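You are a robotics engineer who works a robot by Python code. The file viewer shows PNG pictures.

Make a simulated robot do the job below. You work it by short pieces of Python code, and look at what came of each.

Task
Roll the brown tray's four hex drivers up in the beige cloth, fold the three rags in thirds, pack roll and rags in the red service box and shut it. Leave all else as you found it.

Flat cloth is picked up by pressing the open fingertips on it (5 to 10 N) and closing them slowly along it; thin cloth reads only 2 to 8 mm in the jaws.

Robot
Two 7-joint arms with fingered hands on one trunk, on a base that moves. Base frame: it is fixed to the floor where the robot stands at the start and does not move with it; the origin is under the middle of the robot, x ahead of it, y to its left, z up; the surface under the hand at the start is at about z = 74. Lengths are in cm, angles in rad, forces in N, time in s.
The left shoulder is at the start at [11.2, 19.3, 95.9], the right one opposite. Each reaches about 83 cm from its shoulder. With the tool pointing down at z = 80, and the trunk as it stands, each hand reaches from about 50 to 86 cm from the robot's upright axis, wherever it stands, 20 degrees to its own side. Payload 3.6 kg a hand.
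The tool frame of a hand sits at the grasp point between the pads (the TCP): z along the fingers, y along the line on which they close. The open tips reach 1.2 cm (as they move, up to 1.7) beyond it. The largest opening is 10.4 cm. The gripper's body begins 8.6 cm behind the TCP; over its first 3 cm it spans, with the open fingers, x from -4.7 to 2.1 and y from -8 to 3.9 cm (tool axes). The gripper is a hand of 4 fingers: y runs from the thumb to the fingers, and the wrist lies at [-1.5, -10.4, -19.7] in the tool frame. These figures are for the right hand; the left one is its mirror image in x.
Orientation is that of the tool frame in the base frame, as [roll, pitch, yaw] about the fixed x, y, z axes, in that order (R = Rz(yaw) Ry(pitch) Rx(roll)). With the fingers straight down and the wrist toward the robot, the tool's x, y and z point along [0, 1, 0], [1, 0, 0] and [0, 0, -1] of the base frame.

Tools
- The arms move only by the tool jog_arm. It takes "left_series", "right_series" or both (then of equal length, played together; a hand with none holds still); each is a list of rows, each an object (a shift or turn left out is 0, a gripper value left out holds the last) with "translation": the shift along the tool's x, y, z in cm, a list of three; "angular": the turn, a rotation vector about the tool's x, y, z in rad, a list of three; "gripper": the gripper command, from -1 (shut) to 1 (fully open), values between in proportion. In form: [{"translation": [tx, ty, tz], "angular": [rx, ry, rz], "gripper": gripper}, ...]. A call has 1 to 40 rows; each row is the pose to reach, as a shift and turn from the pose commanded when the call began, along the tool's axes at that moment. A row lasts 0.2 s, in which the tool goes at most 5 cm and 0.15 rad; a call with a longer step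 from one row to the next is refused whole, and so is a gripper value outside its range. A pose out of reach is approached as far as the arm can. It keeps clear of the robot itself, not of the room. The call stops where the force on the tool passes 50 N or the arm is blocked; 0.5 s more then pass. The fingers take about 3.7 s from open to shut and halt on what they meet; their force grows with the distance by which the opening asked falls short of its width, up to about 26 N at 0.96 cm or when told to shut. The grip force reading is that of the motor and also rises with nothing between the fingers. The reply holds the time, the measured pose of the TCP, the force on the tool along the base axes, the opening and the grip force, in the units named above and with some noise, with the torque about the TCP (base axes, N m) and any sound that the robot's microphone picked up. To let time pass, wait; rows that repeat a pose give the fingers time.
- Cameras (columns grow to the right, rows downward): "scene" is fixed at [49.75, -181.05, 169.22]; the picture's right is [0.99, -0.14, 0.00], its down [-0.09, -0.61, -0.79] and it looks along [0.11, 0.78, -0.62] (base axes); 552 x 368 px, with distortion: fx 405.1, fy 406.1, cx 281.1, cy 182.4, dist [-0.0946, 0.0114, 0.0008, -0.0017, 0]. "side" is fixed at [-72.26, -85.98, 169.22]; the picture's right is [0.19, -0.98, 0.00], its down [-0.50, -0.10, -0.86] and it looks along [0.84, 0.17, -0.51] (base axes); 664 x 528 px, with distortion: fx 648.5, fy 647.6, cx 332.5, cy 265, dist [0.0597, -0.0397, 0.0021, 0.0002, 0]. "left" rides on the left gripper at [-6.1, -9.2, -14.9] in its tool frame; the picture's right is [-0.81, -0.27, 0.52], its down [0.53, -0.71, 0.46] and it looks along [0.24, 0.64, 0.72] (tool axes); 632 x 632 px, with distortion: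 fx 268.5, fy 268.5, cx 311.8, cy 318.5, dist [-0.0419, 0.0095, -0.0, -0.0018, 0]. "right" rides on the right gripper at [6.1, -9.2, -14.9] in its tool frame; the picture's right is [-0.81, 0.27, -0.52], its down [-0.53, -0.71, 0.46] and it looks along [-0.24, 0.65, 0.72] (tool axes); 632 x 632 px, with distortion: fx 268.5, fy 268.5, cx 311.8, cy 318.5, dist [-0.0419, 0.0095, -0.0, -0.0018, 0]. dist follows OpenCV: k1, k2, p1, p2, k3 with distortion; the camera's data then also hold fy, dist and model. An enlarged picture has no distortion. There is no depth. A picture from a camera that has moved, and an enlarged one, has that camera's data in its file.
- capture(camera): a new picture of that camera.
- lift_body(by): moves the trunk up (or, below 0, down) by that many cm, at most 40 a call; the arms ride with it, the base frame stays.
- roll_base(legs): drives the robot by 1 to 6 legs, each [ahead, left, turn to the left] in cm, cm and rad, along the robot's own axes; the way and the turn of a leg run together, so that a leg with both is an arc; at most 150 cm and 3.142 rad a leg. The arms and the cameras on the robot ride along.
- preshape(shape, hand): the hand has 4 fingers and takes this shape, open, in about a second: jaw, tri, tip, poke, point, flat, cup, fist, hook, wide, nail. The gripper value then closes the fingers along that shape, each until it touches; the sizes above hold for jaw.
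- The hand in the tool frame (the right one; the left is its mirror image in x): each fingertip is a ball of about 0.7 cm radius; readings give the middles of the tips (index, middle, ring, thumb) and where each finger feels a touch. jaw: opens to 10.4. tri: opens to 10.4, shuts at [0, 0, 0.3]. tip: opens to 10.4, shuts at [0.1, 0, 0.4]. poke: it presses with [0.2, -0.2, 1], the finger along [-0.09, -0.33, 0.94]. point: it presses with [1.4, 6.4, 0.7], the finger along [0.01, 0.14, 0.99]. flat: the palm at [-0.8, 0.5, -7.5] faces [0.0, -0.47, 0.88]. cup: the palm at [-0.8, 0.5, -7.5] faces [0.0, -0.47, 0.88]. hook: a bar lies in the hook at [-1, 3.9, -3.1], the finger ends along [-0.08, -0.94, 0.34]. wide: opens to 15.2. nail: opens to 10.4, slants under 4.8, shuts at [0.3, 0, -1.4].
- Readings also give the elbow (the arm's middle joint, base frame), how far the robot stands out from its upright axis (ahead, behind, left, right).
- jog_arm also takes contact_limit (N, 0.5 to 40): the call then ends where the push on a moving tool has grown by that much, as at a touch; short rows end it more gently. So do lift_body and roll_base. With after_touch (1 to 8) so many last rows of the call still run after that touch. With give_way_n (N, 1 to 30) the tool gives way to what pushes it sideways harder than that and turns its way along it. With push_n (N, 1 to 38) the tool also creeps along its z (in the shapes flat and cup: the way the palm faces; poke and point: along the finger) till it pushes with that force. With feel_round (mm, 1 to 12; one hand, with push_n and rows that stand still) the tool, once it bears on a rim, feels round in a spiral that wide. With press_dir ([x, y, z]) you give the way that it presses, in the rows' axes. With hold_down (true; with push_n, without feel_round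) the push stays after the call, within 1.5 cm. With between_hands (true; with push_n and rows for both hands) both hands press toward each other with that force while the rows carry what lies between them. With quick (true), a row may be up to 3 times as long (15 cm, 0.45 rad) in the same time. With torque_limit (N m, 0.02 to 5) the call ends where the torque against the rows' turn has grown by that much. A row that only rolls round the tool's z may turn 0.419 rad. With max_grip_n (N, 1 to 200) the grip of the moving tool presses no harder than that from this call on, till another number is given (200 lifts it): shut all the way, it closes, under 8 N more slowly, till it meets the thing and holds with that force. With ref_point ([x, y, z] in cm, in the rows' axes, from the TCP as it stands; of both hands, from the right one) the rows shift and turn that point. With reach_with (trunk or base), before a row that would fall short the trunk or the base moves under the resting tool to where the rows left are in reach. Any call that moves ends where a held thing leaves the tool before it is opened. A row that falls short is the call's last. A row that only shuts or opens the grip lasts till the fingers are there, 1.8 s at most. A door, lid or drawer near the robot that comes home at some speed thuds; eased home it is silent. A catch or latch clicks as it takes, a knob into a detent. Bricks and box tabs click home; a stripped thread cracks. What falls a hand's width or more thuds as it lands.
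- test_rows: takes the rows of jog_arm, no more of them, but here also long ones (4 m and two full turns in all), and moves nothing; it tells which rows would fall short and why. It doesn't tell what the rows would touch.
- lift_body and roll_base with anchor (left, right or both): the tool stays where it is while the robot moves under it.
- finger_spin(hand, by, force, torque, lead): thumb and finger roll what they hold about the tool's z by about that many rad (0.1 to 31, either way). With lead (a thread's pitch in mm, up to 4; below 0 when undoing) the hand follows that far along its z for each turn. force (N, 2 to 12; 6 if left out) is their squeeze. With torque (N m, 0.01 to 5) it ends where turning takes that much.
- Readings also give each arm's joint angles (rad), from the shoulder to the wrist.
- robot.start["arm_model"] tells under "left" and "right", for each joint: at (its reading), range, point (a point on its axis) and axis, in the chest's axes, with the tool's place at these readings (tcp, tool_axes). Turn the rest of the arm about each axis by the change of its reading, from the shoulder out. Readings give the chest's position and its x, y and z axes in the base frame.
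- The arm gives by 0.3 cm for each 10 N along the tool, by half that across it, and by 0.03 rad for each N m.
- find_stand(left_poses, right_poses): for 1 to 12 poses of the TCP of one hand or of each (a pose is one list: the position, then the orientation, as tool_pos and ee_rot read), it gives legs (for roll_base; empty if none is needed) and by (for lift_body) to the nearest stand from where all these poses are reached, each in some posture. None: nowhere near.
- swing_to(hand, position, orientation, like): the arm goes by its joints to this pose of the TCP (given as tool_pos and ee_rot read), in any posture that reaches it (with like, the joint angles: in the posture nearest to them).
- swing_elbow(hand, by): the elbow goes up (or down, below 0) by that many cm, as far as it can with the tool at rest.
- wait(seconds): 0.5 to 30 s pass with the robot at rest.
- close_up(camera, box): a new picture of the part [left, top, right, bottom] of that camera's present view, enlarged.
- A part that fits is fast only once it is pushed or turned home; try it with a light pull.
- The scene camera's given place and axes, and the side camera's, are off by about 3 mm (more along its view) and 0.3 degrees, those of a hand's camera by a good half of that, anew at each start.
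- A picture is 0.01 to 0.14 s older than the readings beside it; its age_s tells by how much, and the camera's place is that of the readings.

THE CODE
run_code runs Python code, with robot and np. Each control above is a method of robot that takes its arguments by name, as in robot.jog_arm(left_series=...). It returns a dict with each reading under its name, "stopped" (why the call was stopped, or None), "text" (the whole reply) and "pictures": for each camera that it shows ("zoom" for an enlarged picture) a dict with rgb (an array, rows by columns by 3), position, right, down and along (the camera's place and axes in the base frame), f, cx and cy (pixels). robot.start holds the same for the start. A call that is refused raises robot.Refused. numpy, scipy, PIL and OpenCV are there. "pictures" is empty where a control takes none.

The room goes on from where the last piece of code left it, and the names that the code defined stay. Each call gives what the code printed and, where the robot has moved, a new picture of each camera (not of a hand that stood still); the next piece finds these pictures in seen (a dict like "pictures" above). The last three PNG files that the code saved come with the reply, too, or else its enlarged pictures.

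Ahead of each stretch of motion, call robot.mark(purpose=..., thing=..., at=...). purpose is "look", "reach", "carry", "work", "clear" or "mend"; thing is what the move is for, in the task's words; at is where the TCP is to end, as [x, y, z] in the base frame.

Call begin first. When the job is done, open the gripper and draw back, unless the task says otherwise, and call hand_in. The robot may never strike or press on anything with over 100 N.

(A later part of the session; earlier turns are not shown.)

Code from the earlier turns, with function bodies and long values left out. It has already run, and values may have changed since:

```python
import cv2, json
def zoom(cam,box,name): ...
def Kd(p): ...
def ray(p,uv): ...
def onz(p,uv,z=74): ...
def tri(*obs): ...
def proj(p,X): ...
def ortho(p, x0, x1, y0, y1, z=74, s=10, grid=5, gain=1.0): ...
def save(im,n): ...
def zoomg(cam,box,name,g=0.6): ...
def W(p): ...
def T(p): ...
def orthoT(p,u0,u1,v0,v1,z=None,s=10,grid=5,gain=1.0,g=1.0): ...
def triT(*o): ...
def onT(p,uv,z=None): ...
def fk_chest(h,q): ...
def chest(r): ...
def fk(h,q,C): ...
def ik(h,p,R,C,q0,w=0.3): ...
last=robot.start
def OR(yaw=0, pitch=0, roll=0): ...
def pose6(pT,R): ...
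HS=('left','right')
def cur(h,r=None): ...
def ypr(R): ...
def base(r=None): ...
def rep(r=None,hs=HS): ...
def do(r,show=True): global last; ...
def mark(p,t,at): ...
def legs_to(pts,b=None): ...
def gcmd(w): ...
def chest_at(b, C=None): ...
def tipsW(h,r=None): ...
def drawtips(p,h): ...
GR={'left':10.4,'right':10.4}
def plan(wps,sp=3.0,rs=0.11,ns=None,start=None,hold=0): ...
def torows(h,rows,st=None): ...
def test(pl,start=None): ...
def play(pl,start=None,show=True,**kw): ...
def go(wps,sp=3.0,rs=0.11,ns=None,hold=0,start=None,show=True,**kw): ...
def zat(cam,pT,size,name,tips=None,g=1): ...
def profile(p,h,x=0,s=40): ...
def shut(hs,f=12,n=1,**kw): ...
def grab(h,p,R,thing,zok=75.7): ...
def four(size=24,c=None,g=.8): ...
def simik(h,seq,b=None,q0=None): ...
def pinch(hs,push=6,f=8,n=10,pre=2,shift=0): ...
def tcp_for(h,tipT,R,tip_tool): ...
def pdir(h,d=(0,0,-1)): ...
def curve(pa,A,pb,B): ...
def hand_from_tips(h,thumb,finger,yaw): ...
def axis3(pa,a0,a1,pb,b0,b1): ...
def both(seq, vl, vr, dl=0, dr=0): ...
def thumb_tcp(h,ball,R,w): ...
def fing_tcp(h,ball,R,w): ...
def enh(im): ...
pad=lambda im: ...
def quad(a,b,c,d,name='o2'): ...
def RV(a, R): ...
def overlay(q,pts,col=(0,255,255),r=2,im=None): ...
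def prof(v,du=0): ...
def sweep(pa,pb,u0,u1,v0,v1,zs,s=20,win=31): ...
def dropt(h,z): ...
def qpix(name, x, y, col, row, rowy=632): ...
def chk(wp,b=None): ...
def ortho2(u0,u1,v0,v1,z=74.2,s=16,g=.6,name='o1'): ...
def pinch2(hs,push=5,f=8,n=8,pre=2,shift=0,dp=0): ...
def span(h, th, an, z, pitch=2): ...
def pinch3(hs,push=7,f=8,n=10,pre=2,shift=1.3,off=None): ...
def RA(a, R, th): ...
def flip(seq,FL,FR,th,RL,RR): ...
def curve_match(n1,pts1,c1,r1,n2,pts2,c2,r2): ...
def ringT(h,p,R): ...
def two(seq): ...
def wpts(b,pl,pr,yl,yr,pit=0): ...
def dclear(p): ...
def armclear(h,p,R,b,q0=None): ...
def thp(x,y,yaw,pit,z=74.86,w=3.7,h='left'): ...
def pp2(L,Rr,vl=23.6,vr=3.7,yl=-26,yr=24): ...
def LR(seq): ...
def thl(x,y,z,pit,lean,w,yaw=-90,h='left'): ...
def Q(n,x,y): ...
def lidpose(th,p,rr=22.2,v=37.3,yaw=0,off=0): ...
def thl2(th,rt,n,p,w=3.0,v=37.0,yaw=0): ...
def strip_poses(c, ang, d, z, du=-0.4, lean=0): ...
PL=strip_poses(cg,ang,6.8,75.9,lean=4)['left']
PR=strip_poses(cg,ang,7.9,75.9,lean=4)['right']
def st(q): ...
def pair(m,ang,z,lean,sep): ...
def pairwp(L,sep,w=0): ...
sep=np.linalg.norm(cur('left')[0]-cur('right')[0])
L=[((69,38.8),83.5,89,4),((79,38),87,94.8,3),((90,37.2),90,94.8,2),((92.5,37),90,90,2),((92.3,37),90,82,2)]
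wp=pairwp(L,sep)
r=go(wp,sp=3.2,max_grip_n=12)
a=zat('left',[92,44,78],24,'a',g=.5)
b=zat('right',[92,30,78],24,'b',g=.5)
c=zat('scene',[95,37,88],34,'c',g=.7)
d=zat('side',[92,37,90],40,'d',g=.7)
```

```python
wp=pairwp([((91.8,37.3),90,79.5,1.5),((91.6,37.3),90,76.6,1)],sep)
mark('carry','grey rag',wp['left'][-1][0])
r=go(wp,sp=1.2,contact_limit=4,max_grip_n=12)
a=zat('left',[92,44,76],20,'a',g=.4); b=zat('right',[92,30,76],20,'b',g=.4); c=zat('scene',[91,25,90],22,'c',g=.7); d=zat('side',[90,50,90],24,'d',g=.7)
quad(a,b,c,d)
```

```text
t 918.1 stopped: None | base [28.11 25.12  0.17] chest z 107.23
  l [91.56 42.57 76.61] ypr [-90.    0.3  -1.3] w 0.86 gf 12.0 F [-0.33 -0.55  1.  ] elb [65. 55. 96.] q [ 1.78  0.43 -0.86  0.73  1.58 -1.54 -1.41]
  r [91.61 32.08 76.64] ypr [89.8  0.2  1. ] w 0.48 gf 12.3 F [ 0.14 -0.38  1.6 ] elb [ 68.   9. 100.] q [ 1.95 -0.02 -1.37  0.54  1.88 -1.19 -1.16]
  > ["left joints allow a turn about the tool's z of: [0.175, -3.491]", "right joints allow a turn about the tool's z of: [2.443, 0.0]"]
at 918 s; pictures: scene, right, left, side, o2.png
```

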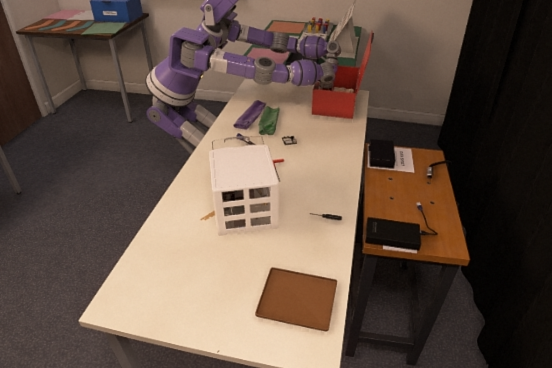

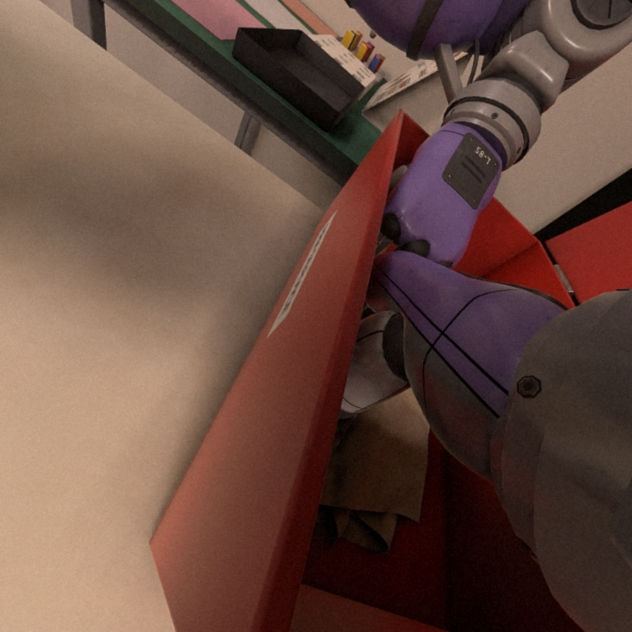

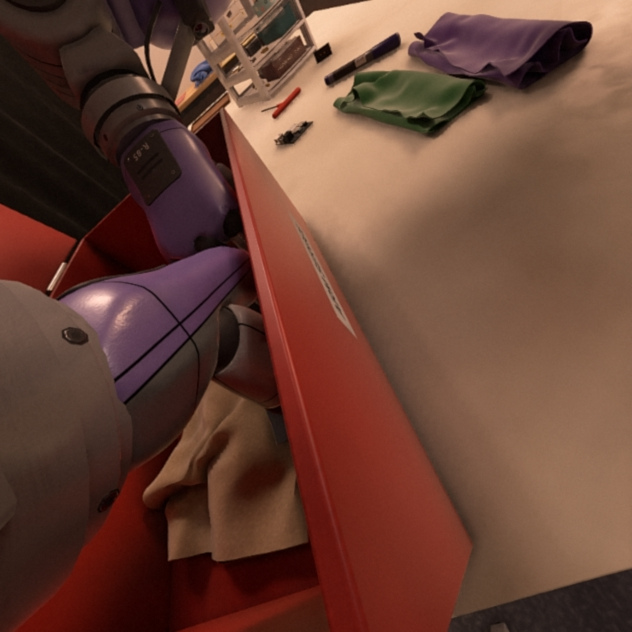

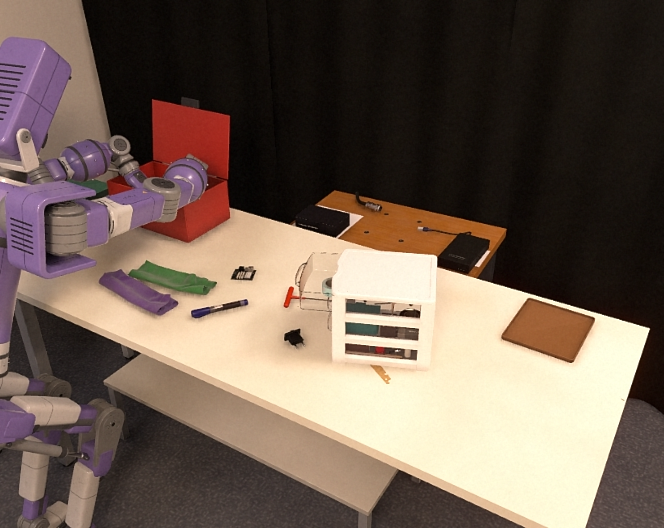

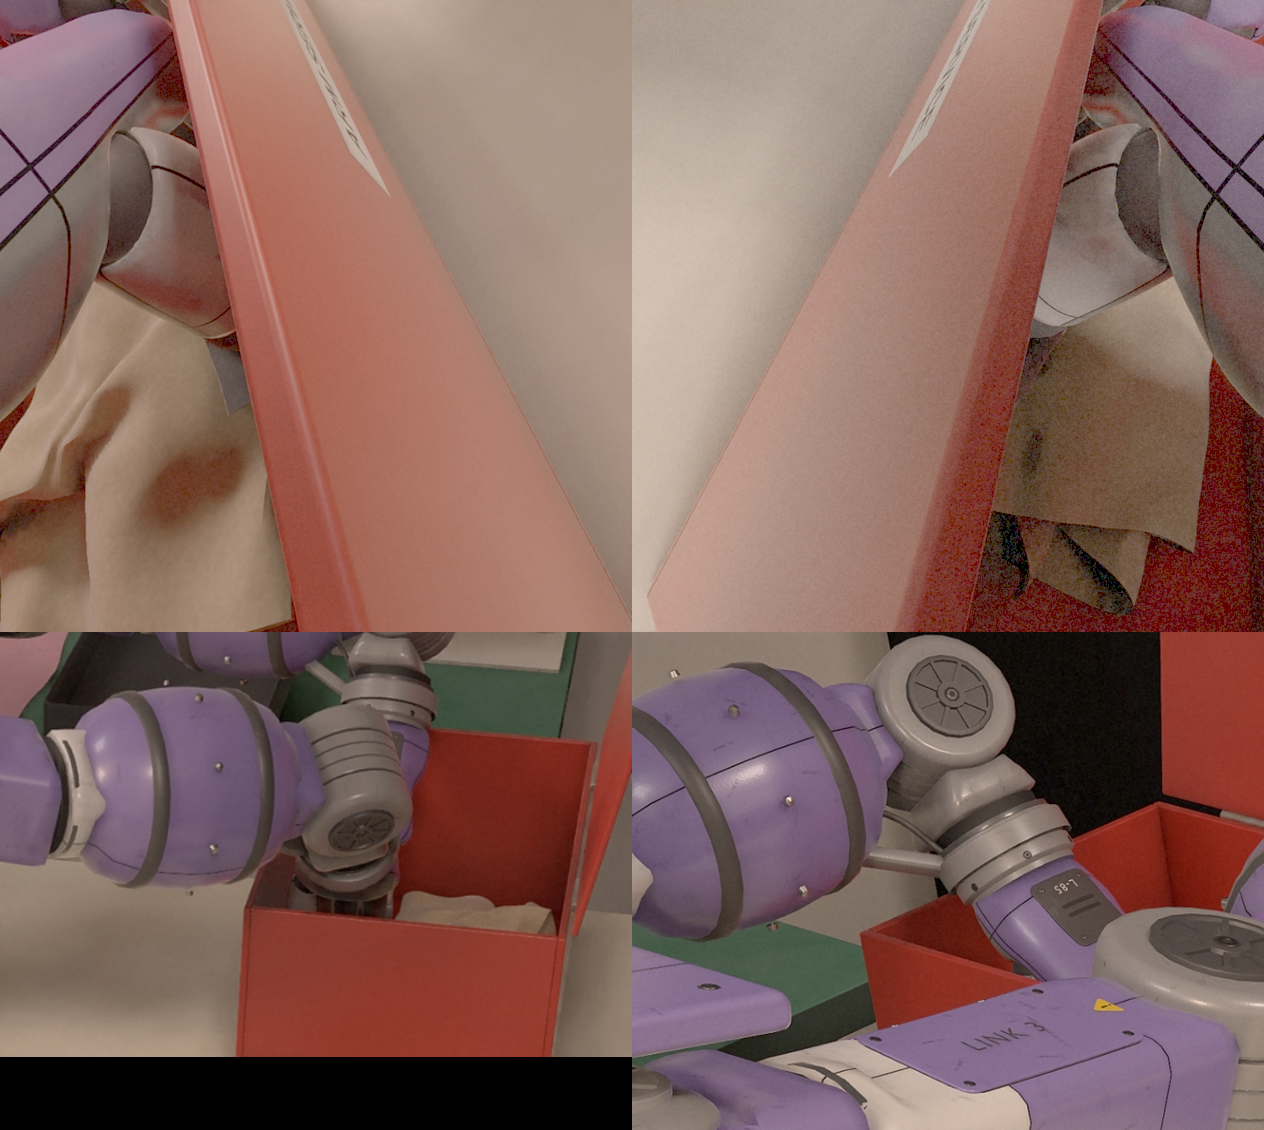

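```python
for h in HS: GR[h]=.7
A=pair((91.6,37.3),90,76.6,1,sep+3.2);B=pair((91.8,37.3),90,80,1,sep+3.4);C=pair((91.8,37.3),90,92,1,sep+4)
mark('clear','grey rag',C['left'][0])
r=go({h:[A[h]+(4.2,)] for h in HS},ns=[8],contact_limit=5)
if not r['stopped']:
    r=go({h:[B[h]+(4.3,),C[h]+(4.3,)] for h in HS},ns=[3,5])
a=zat('left',[92,43,76],24,'a',g=.45); b=zat('right',[92,31,76],24,'b',g=.45)
save(np.hstack([a['im'],b['im']]),'o2')
ortho2(86,108,21,54,75.8,19,.45)
```

```text
t 920.3 stopped: None | base [28.11 25.12  0.17] chest z 107.23
  l [91.7  44.1  76.62] ypr [-89.9  -0.3  -0.9] w 4.08 gf 0.1 F [-0.19 -0.07  0.7 ] elb [65. 55. 97.] q [ 1.78  0.44 -0.85  0.7   1.57 -1.55 -1.44]
  r [91.59 30.48 76.61] ypr [89.9 -0.3  0.8] w 4.07 gf 0.1 F [ 0.13 -0.06  1.1 ] elb [ 68.   7. 100.] q [ 1.95  0.04 -1.37  0.62  1.87 -1.19 -1.14]
  > ["left joints allow a turn about the tool's z of: [0.175, -3.491]", "right joints allow a turn about the tool's z of: [2.618, 0.0]"]
t 922.3 stopped: None | base [28.11 25.12  0.17] chest z 107.28
  l [91.73 44.54 92.02] ypr [-89.9   0.2  -0.7] w 4.1 gf 0.0 F [-0.08 -0.35  0.  ] elb [ 66.  56. 104.] q [ 2.01  0.46 -0.79  0.76  1.59 -1.78 -1.25]
  r [91.87 29.95 91.99] ypr [90.4  0.2  1. ] w 4.2 gf 0.1 F [ 0.33 -0.31  0.8 ] elb [ 68.   6. 107.] q [ 2.19  0.07 -1.32  0.66  1.93 -1.39 -0.99]
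  > ["left joints allow a turn about the tool's z of: [0.175, -3.665]", "right joints allow a turn about the tool's z of: [2.618, 0.0]"]
at 922 s; pictures: scene, right, left, side, o2.png, o1.png
```

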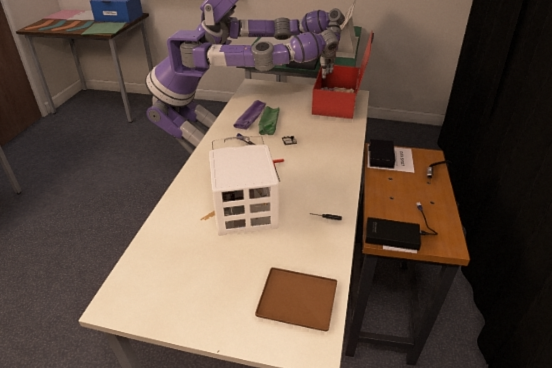

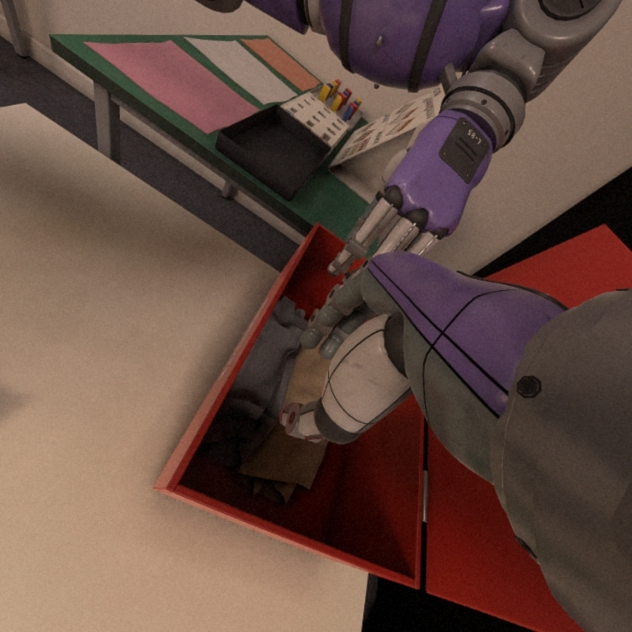

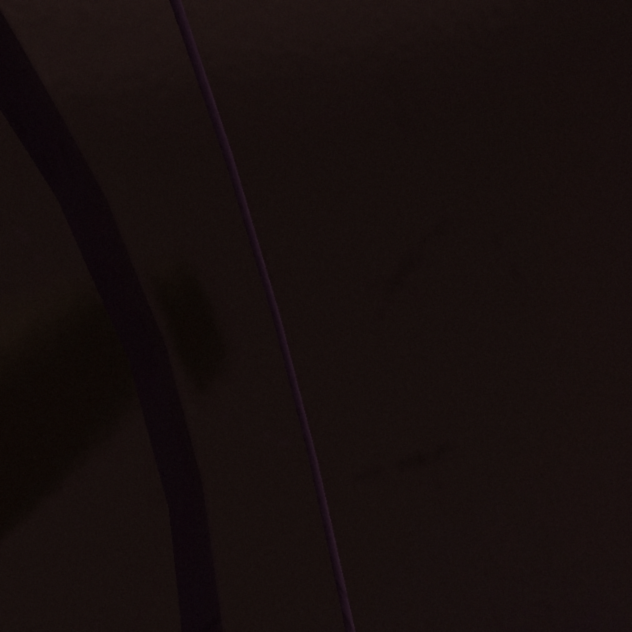

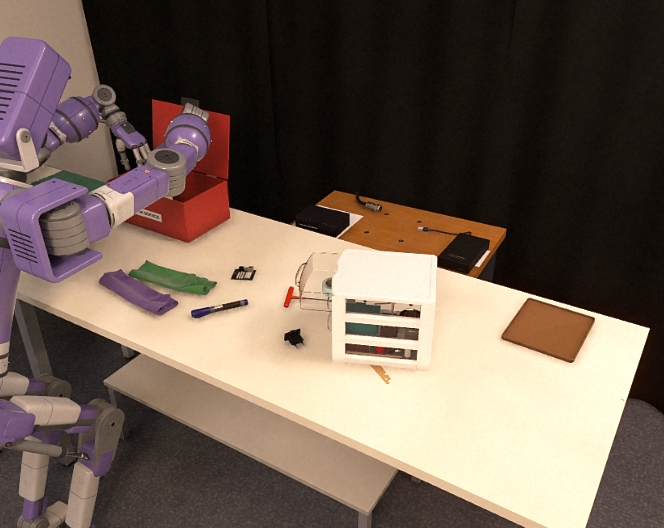

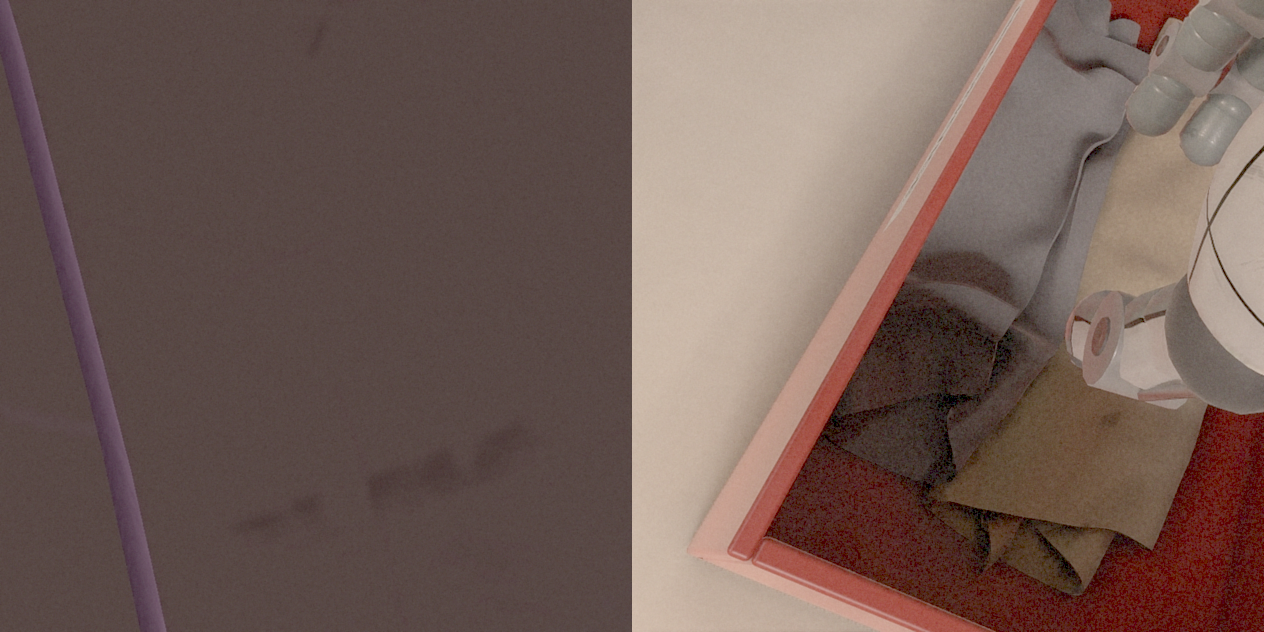

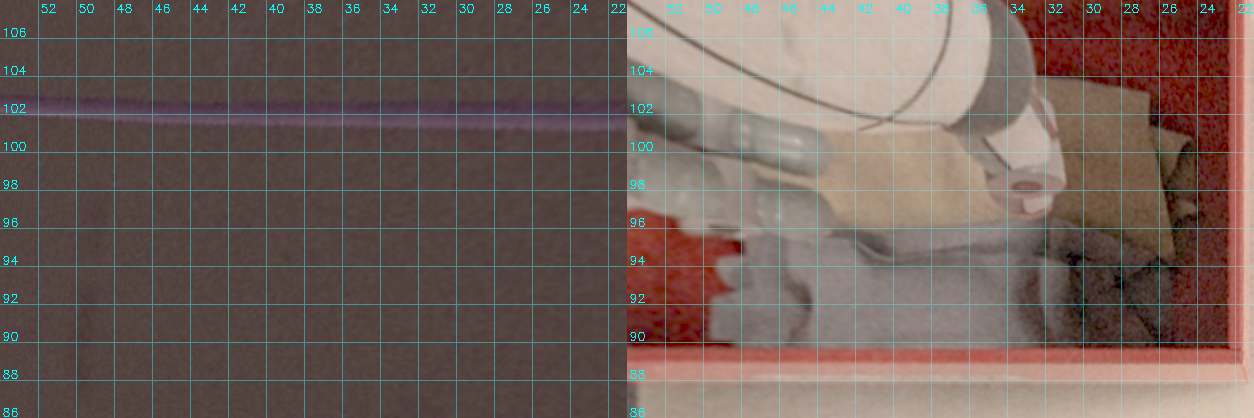

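```python
a=zat('right',[92,47,76],12,'a',g=.6); b=zat('right',[92,28,76],12,'b',g=.35);c=zat('scene',[93,44,77],14,'c',g=.6);d=zat('scene',[66,11,76],26,'d',g=.7)
def st2(q,p=80,g=.6):
    im=cv2.GaussianBlur(q['rgb'],(0,0),1.5).astype(float);hi=np.percentile(im,p);q['im']=(255*np.clip(im/hi,0,1)**g).astype(np.uint8);return q
quad(a,st2(b,70,.7),c,d)
```

```text
at 922 s; pictures: o2.png
```

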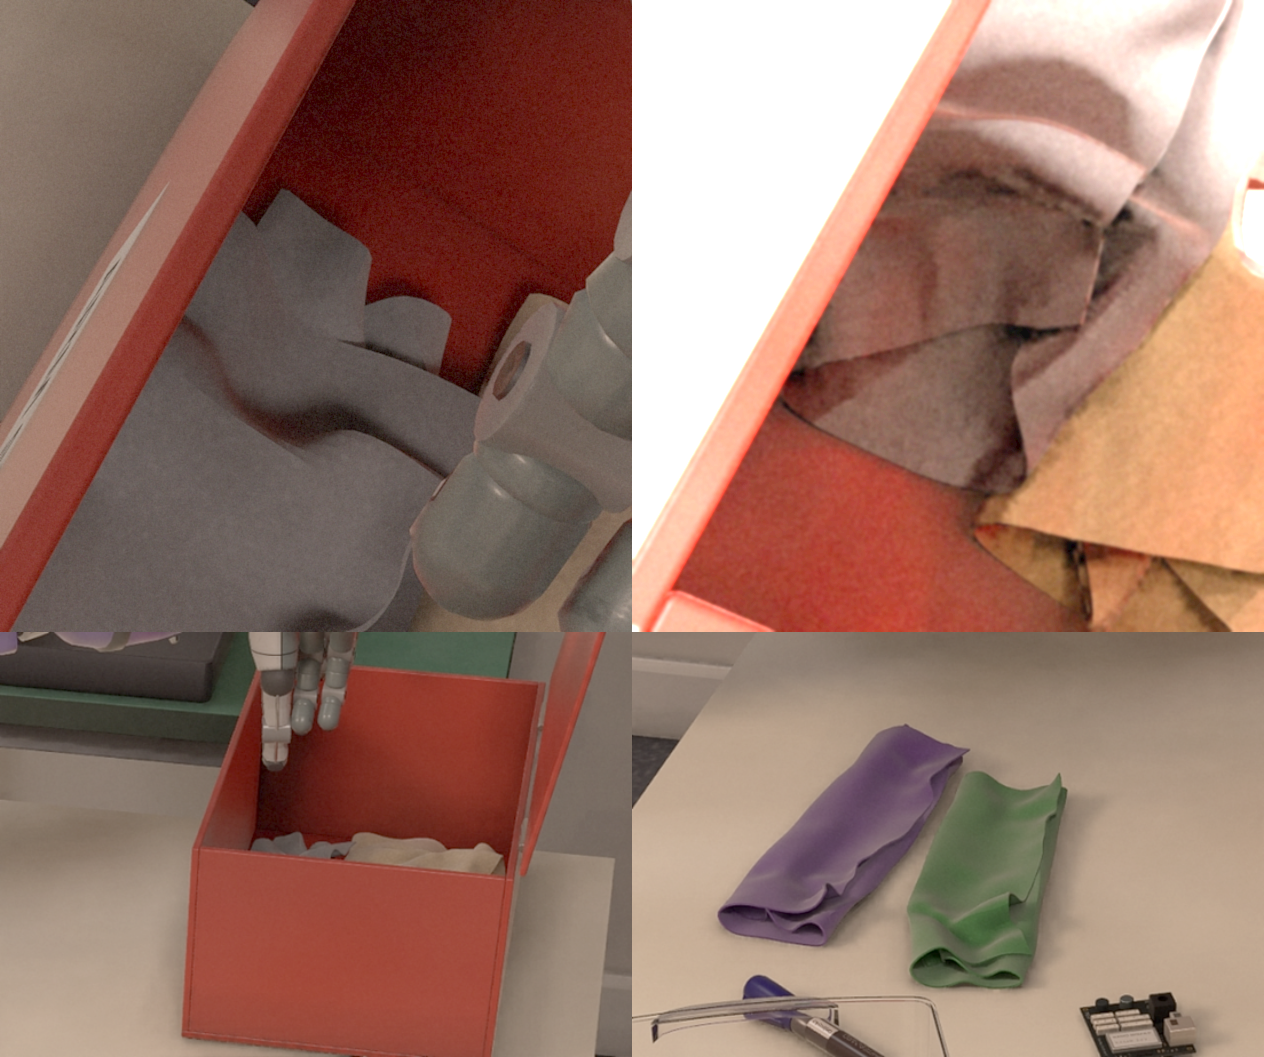

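```python
for nm,x,y,z in [('near corner',790,385,75.3),('top edge',900,345,75.6),('top edge',1000,325,75.6),('top corner',1080,322,75.8),('inner',1020,480,75),('inner',1013,365,75.5),('inner',1060,333,75.5),('ridge',945,108,77),('ridge',1050,125,77),('ridge',1140,175,77),('ridge',1205,240,76.5),('ridgefoot',1000,195,75.5),('bottom end',920,468,74.5),('roll corner',975,525,75.5)]:
    print(nm,onT(*Q('b',x,y),z=z))
for nm,x,y,z in [('L inner corner',287,190,75.8),('L',370,258,75.8),('L far fold',450,320,75.5),('top edge',340,342,76),('top edge',475,395,76.3),('ridge',215,370,76.8),('ridge',300,445,76.8),('ridge',430,460,77)]:
    print(nm,onT(*Q('a',x,y),z=z))
```

```text
near corner [89.89 25.81 75.3 ]
top edge [91.35 27.14 75.6 ]
top edge [92.98 28.22 75.6 ]
top corner [94.43 28.88 75.8 ]
inner [94.78 26.02 75.  ]
inner [93.59 27.69 75.5 ]
inner [94.22 28.6  75.5 ]
ridge [89.78 31.03 77.  ]
ridge [91.86 31.71 77.  ]
ridge [94.06 31.66 77.  ]
ridge [96.09 31.26 76.5 ]
ridgefoot [91.84 30.48 75.5 ]
bottom end [92.97 25.58 74.5 ]
roll corner [94.18 24.97 75.5 ]
L inner corner [90.38 49.59 75.8 ]
L [92.46 49.27 75.8 ]
L far fold [94.56 49.32 75.5 ]
top edge [92.59 46.85 76.  ]
top edge [95.39 47.3  76.3 ]
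ridge [90.6  44.07 76.8 ]
ridge [92.56 43.65 76.8 ]
ridge [94.84 44.78 77.  ]
at 922 s; pictures: none, as the robot has not moved
```

```python
def bp(h,u,v,z,lean=0): return (np.array([u,v,z]),RA(lean,OR(-90 if h=='left' else 90),0))
def spread(dw,push=4,n=8,pre=3):
    ser={}
    for h,d in dw.items():
        w=GR[h]
        ser[h+'_series']=[{'translation':[0,0,0]}]*pre+[{'gripper':gcmd(w+d*(i+1)/n),'translation':[0,-d/2*(i+1)/n,0]} for i in range(n)]
    r=robot.jog_arm(**ser,push_n=push);do(r,False)
    for h,d in dw.items(): GR[h]+=d
    rep(last,tuple(dw));return r
wl,wr=4.9,3.7
wp={'left':[bp('left',92.2,42.8,82,-1)+(wl,),bp('left',92.2,42.7,76.9,-2)+(wl,)],'right':[bp('right',92.2,32.2,82,-1)+(wr,),bp('right',92.2,32.35,76.9,-2)+(wr,)]}
mark('work','grey rag',wp['left'][-1][0])
r=go(wp,sp=2.6)
if not r['stopped']:
    r=go({'left':[bp('left',92.2,42.7,75.9,-2)],'right':[bp('right',92.2,32.35,75.9,-2)]},ns=[2],contact_limit=3)
print([l for l in last['text'].split('\n') if 'touch' in l])
```

```text
t 924.3 stopped: None | base [28.11 25.12  0.17] chest z 107.32
  l [92.18 43.48 76.72] ypr [-88.9   0.2   1.5] w 4.67 gf 0.1 F [ 2.4  16.25  0.1 ] elb [64. 56. 96.] q [ 1.75  0.45 -0.81  0.78  1.54 -1.52 -1.41]
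  r [92.36 31.73 76.8 ] ypr [89.6  0.5 -1.7] w 3.53 gf 0.1 F [ -2.84 -16.52   3.7 ] elb [ 68.   8. 100.] q [ 1.95  0.02 -1.37  0.6   1.86 -1.14 -1.15]
  > ['left_touch: [-, [1.09, 6.04, -3.42], -, -]', 'right_touch: [-, [-1.12, 5.71, -3.4], -, -]', "left joints allow a turn about the tool's z of: [0.175, -3.491]", "right joints allow a turn about the tool's z of: [2.443, 0.0]"]
t 925.4 stopped: stopped in row 2 (left hand): the force on the tool changed by as much as was asked (hand on the other arm); the commanded pose now lies on the row's line, as far along as the tool got | base [28.11 25.12  0.17] chest z 107.31
  l [92.18 43.99 76.42] ypr [-88.2   0.6   1.4] w 5.28 gf 0.1 F [1.06 8.93 0.5 ] elb [64. 56. 96.] q [ 1.74  0.46 -0.8   0.77  1.54 -1.51 -1.42]
  r [92.45 31.25 76.48] ypr [89.3  1.1 -1.9] w 4.06 gf 0.1 F [-0.87 -9.17  1.3 ] elb [68.  7. 99.] q [ 1.93  0.04 -1.36  0.62  1.85 -1.13 -1.16]
  > ['left_touch: [-, [1.01, 6.62, -3.59], -, -]', 'right_touch: [-, [-0.95, 6.18, -3.52], -, -]', "left joints allow a turn about the tool's z of: [0.175, -3.491]", "right joints allow a turn about the tool's z of: [2.618, 0.0]", "stopped in row 2 (left hand): the force on the tool changed by as much as was asked (hand on the other arm); the commanded pose now lies on the row's line, as far along as the tool got"]
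['left_touch: [-, [1.01, 6.62, -3.59], -, -]', 'right_touch: [-, [-0.95, 6.18, -3.52], -, -]']
at 925 s; pictures: scene, right, left, side
```

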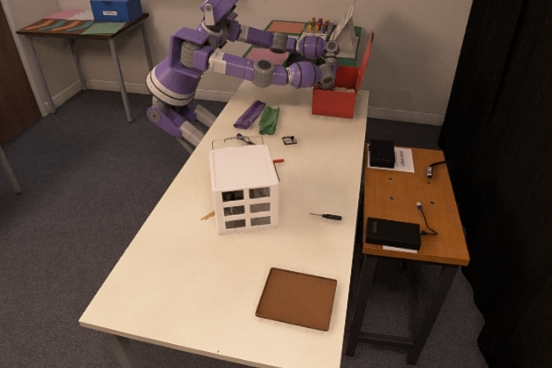

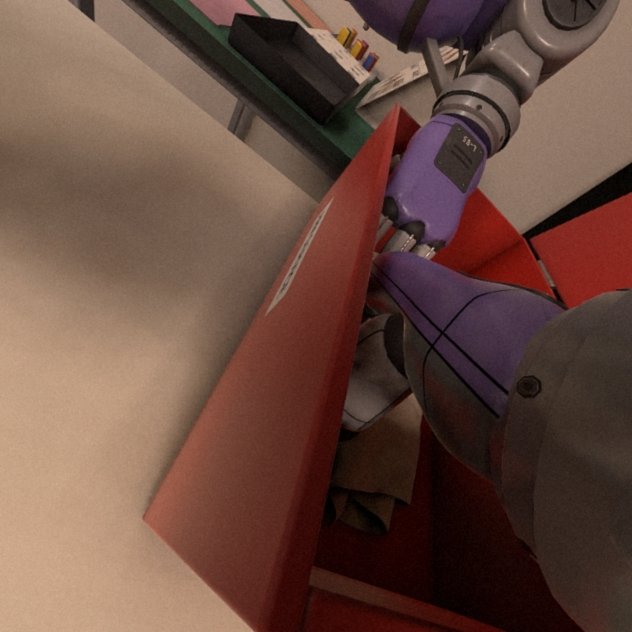

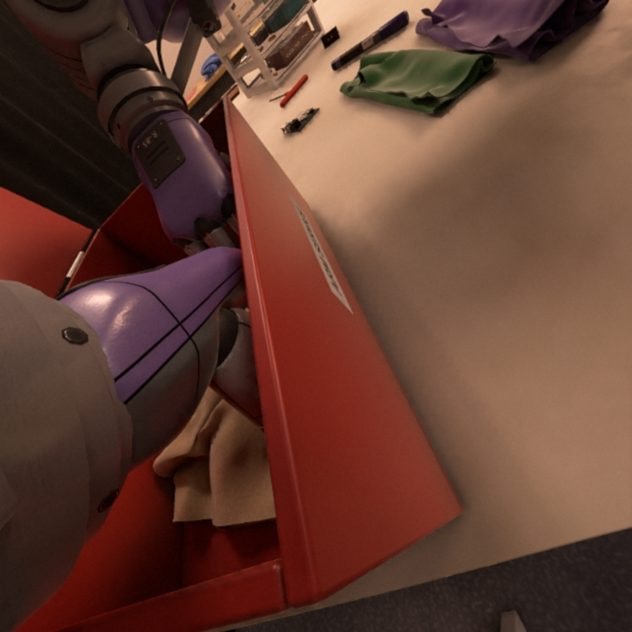

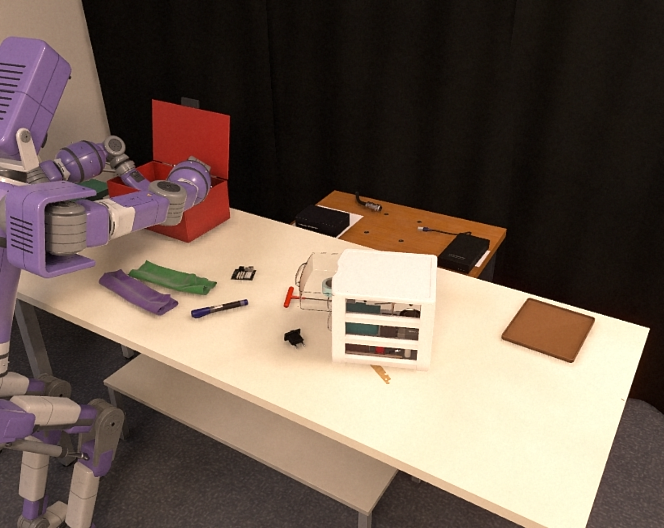

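```python
mark('mend','grey rag',(92.2,32.7,75.8))
GR['left']=4.9;GR['right']=4.1
r=go({'left':[bp('left',92.2,45.2,78.2,-1)+(4.9,),bp('left',92.2,47,80,-1)+(4.9,)],'right':[bp('right',92.3,31.3,77.6,-2)+(4.1,),bp('right',92.2,32.7,77.6,-2)+(4.1,)]},ns=[2,2])
if not r['stopped'] and abs(T(last['right_ft_force'])[1])<3:
    r=go({'right':[bp('right',92.2,32.7,75.8,-2)]},ns=[3],contact_limit=3)
print([l for l in last['text'].split('\n') if 'touch' in l]);print(T(tipsW('right')))
```

```text
t 926.5 stopped: stopped in row 3 (left hand): the held thing left the tool; the commanded pose is now the measured one | base [28.11 25.12  0.17] chest z 107.31
  l [92.23 45.17 78.78] ypr [-90.4  -0.5   1.3] w 4.73 gf 0.1 F [-0.11 -0.57  0.1 ] elb [65. 56. 97.] q [ 1.8   0.46 -0.81  0.74  1.54 -1.58 -1.44]
  r [92.19 31.98 77.79] ypr [90.2 -0.6 -2. ] w 3.5 gf 0.1 F [ 0.29 -0.21  1.  ] elb [ 68.   8. 100.] q [ 1.96  0.02 -1.37  0.63  1.83 -1.16 -1.12]
  > ["left joints allow a turn about the tool's z of: [0.175, -3.665]", "right joints allow a turn about the tool's z of: [2.618, 0.0]", 'stopped in row 3 (left hand): the held thing left the tool; the commanded pose is now the measured one']
[]
[[91.59 34.44 77.31]
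 [93.31 34.45 77.36]
 [94.84 34.6  77.9 ]
 [92.18 29.32 77.49]]
at 926 s; pictures: scene, right, left, side
```

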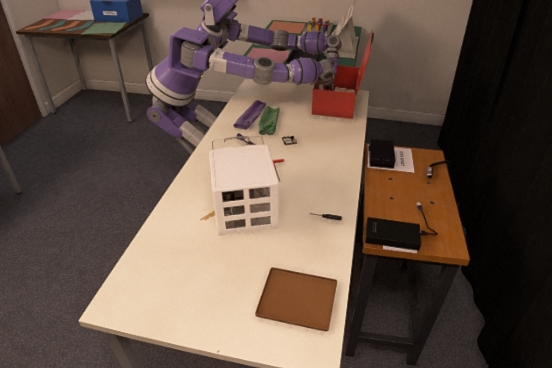

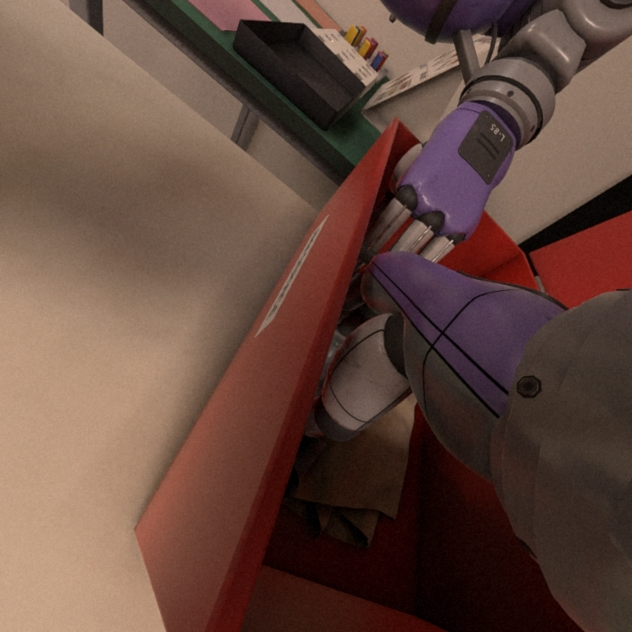

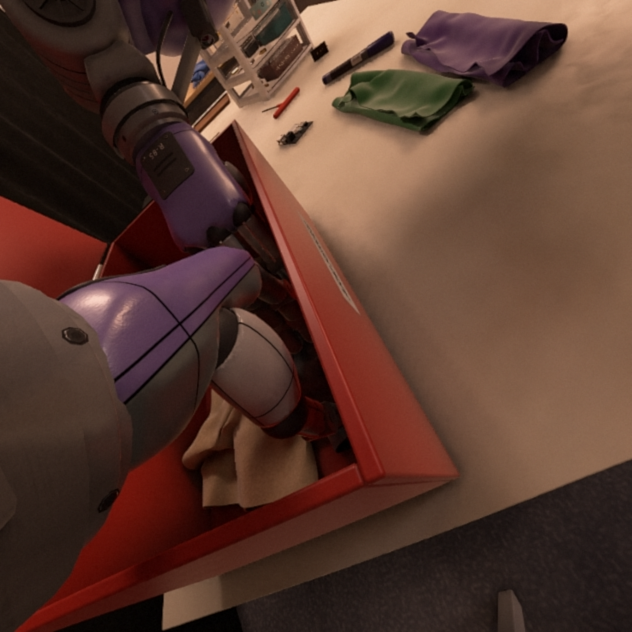

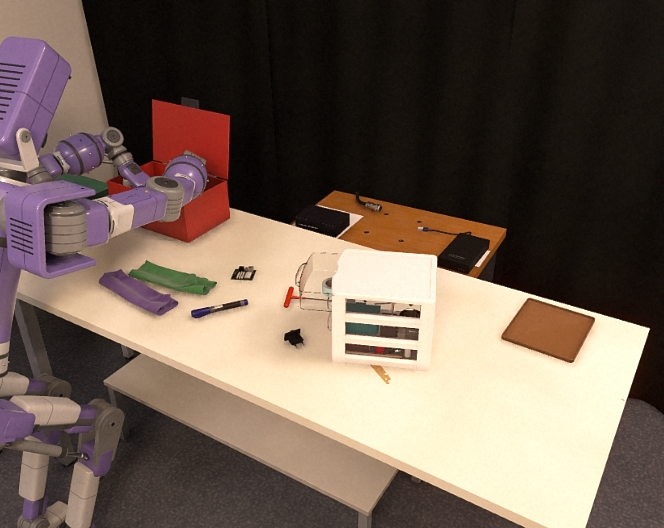

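```python
GR['left']=4.9;GR['right']=3.6
r=go({'left':[bp('left',92.4,46.6,80,-1)+(4.9,),bp('left',92.6,47.5,82,-1)+(4.9,)],'right':[bp('right',92.2,32.5,77.4,-2)+(3.6,),bp('right',92.2,32.5,75.85,-2)+(3.6,)]},ns=[2,3],contact_limit=4)
print([l for l in last['text'].split('\n') if 'touch' in l]);print(T(tipsW('right')))
a=zat('left',[92,32,76],16,'a',g=.45)
if not r['stopped']:
    r=spread({'right':2.8},push=4)
    print(T(tipsW('right')))
b=zat('left',[92,32,76],16,'b',g=.45);c=zat('left',[92,45,76],16,'c',g=.45);d=zat('right',[93,27,76],16,'d',g=.4)
quad(a,b,c,d)
```

```text
t 929.0 stopped: stopped in row 5 (right hand): the force on the tool changed by as much as was asked; the commanded pose now lies on the row's line, as far along as the tool got | base [28.11 25.12  0.17] chest z 107.31
  l [92.57 47.42 81.88] ypr [-90.1   0.    0.8] w 4.74 gf 0.1 F [-0.08 -0.35  0.2 ] elb [ 65.  56. 100.] q [ 1.87  0.46 -0.79  0.65  1.54 -1.66 -1.48]
  r [92.2  32.55 76.18] ypr [90.4 -0.1 -2. ] w 3.65 gf 0.0 F [ 0.21 -0.56  2.6 ] elb [67.  9. 99.] q [ 1.94 -0.02 -1.35  0.56  1.83 -1.15 -1.17]
  > ["left joints allow a turn about the tool's z of: [0.0, -3.665]", "right joints allow a turn about the tool's z of: [2.443, 0.0]", "stopped in row 5 (right hand): the force on the tool changed by as much as was asked; the commanded pose now lies on the row's line, as far along as the tool got"]
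[]
[[91.59 35.01 75.72]
 [93.23 35.16 75.83]
 [94.84 35.17 76.31]
 [92.22 29.89 75.84]]
at 929 s; pictures: scene, right, left, side, o2.png
```

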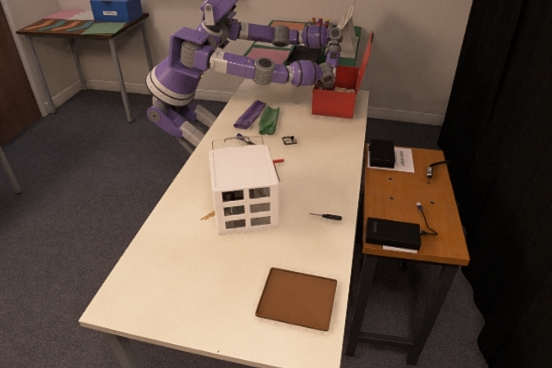

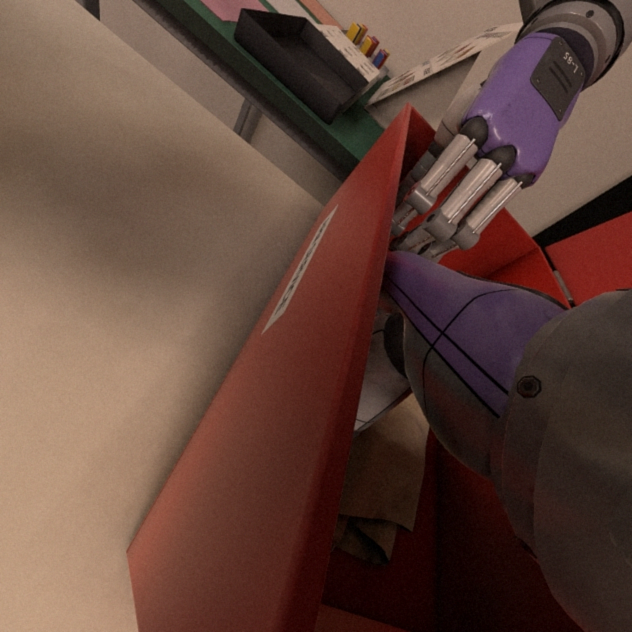

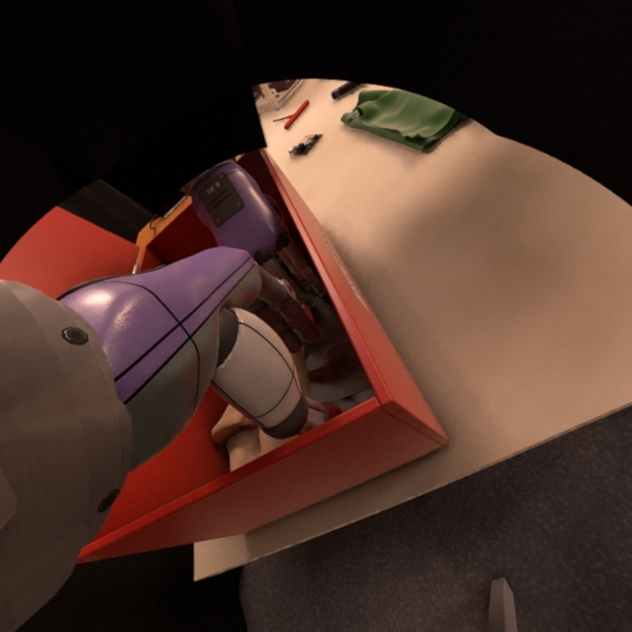

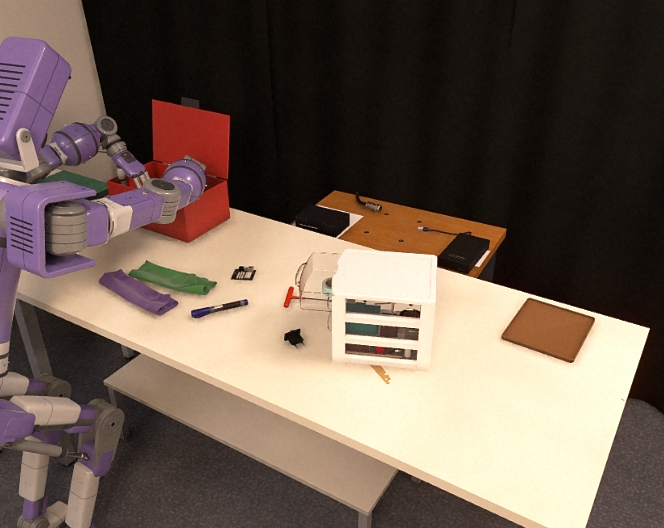

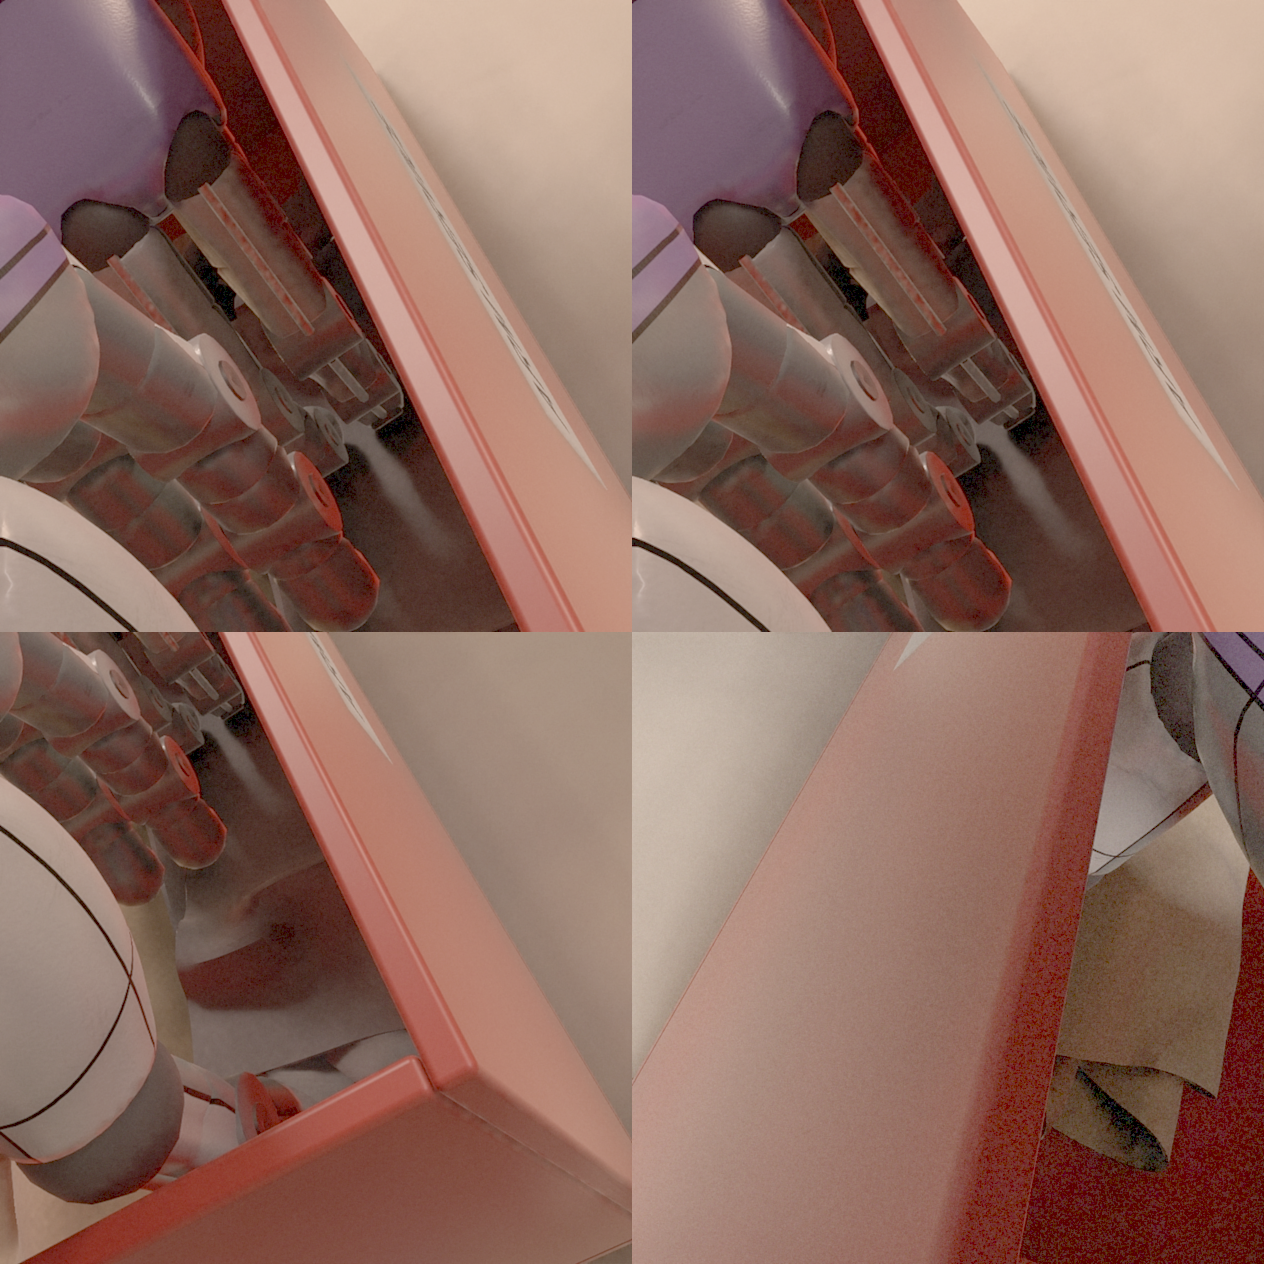

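```python
print(T(last['right_ft_force']),T(last['right_wrist_torque']),T(last['left_wrist_torque']))
print(last['text'])
```

```text
[ 0.21 -0.56  2.6 ] [-0.04  0.    0.02] [ 0.06 -0.03  0.01]
time: 929.0
left_tool_pos: [103.28, 12.29, 81.88]
left_ee_rot: [-3.142, -0.014, -0.356]
left_ft_force: [-0.2, -0.3, 0.2]
left_wrist_torque: [0.05, -0.05, 0.01]
left_gripper_width: 4.74
left_finger_force: 0.1
left_shape: jaw
left_fingertips: [[-0.6, 3.14, 0.42], [1.11, 3.17, 0.31], [2.7, 3.16, 0.02], [0.08, -3.2, 0.32]]
left_joint angles: [1.871, 0.464, -0.787, 0.653, 1.539, -1.655, -1.477]
left_elbow: [80.5, 30.2, 99.5]
right_tool_pos: [97.76, -1.53, 76.18]
right_ee_rot: [-3.14, 0.035, 2.793]
right_ft_force: [0.0, -0.6, 2.6]
right_wrist_torque: [-0.04, 0.02, 0.02]
right_gripper_width: 3.65
right_finger_force: 0.0
right_shape: jaw
right_fingertips: [[0.61, 2.47, 0.43], [-1.04, 2.61, 0.38], [-2.66, 2.61, -0.04], [0.0, -2.66, 0.34]]
right_joint angles: [1.937, -0.019, -1.351, 0.555, 1.829, -1.147, -1.173]
right_elbow: [66.4, -14.9, 99.4]
left joints allow a turn about the tool's z of: [0.0, -3.665]
right joints allow a turn about the tool's z of: [2.443, 0.0]
trunk travel left (down, up): [-29.1, 24.5]
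robot x, y, heading: [35.09, 13.78, -0.352]
stands out: [70.0, 29.0, 42.0, 26.0]
chest position: [41.77, 10.97, 107.31]
chest axes: [[0.772, -0.2827, -0.5693], [0.3439, 0.939, 0.0001], [0.5346, -0.1958, 0.8221]]
stopped in row 5 (right hand): the force on the tool changed by as much as was asked; the commanded pose now lies on the row's line, as far along as the tool got
at 929 s; pictures: none, as the robot has not moved
```

```python
mark('work','grey rag',(92.2,31.1,75.8))
r=spread({'right':2.8},push=4,pre=2)
print(T(tipsW('right')),T(last['right_wrist_torque']))
if not r['stopped']:
    p=cur('right')[0]
    r=go({'right':[(p+[0,0,2.5],None,6.4),bp('right',92.6,28.3,84,0)+(4.5,)],'left':[bp('left',92.6,47,81.8,-1)+(4.9,),bp('left',92.4,43.5,79.5,-2)+(4.9,)]},ns=[2,4],contact_limit=6)
a=zat('right',[92,29,76],14,'a',g=.4);b=zat('right',[92,36,76],26,'b',g=.4);c=zat('left',[92,45,76],16,'c',g=.45);d=zat('right',[93,45,76],14,'d',g=.4)
quad(st2(a,80,.6),b,c,d)
```

```text
t 931.5 stopped: None | base [28.11 25.12  0.17] chest z 107.32
  r [92.22 31.11 76.09] ypr [90.4  0.1 -2. ] w 6.68 gf 6.7 F [-0.16  0.15  4.1 ] elb [68.  7. 99.] q [ 1.93  0.03 -1.34  0.62  1.82 -1.15 -1.16]
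  > ["right joints allow a turn about the tool's z of: [2.618, 0.0]"]
[[91.61 34.99 75.67]
 [93.19 35.27 75.74]
 [94.88 35.4  76.08]
 [92.26 27.01 75.75]] [0.01 0.   0.02]
t 932.6 stopped: stopped in row 2 (right hand): the held thing left the tool; the commanded pose is now the measured one | base [28.11 25.12  0.17] chest z 107.31
  r [92.17 31.09 77.74] ypr [90.2 -0.1 -1.9] w 6.18 gf 0.1 F [ 0.39 -0.18  1.2 ] elb [ 68.   7. 100.] q [ 1.95  0.05 -1.34  0.66  1.81 -1.17 -1.12]
  l [92.62 47.22 81.88] ypr [-89.9  -0.    0.8] w 4.74 gf 0.1 F [-0.01 -0.54  0.  ] elb [ 65.  56. 100.] q [ 1.87  0.46 -0.79  0.65  1.54 -1.65 -1.47]
  > ["left joints allow a turn about the tool's z of: [0.0, -3.665]", "right joints allow a turn about the tool's z of: [2.618, 0.0]", 'stopped in row 2 (right hand): the held thing left the tool; the commanded pose is now the measured one']
at 933 s; pictures: scene, right, side, o2.png
```

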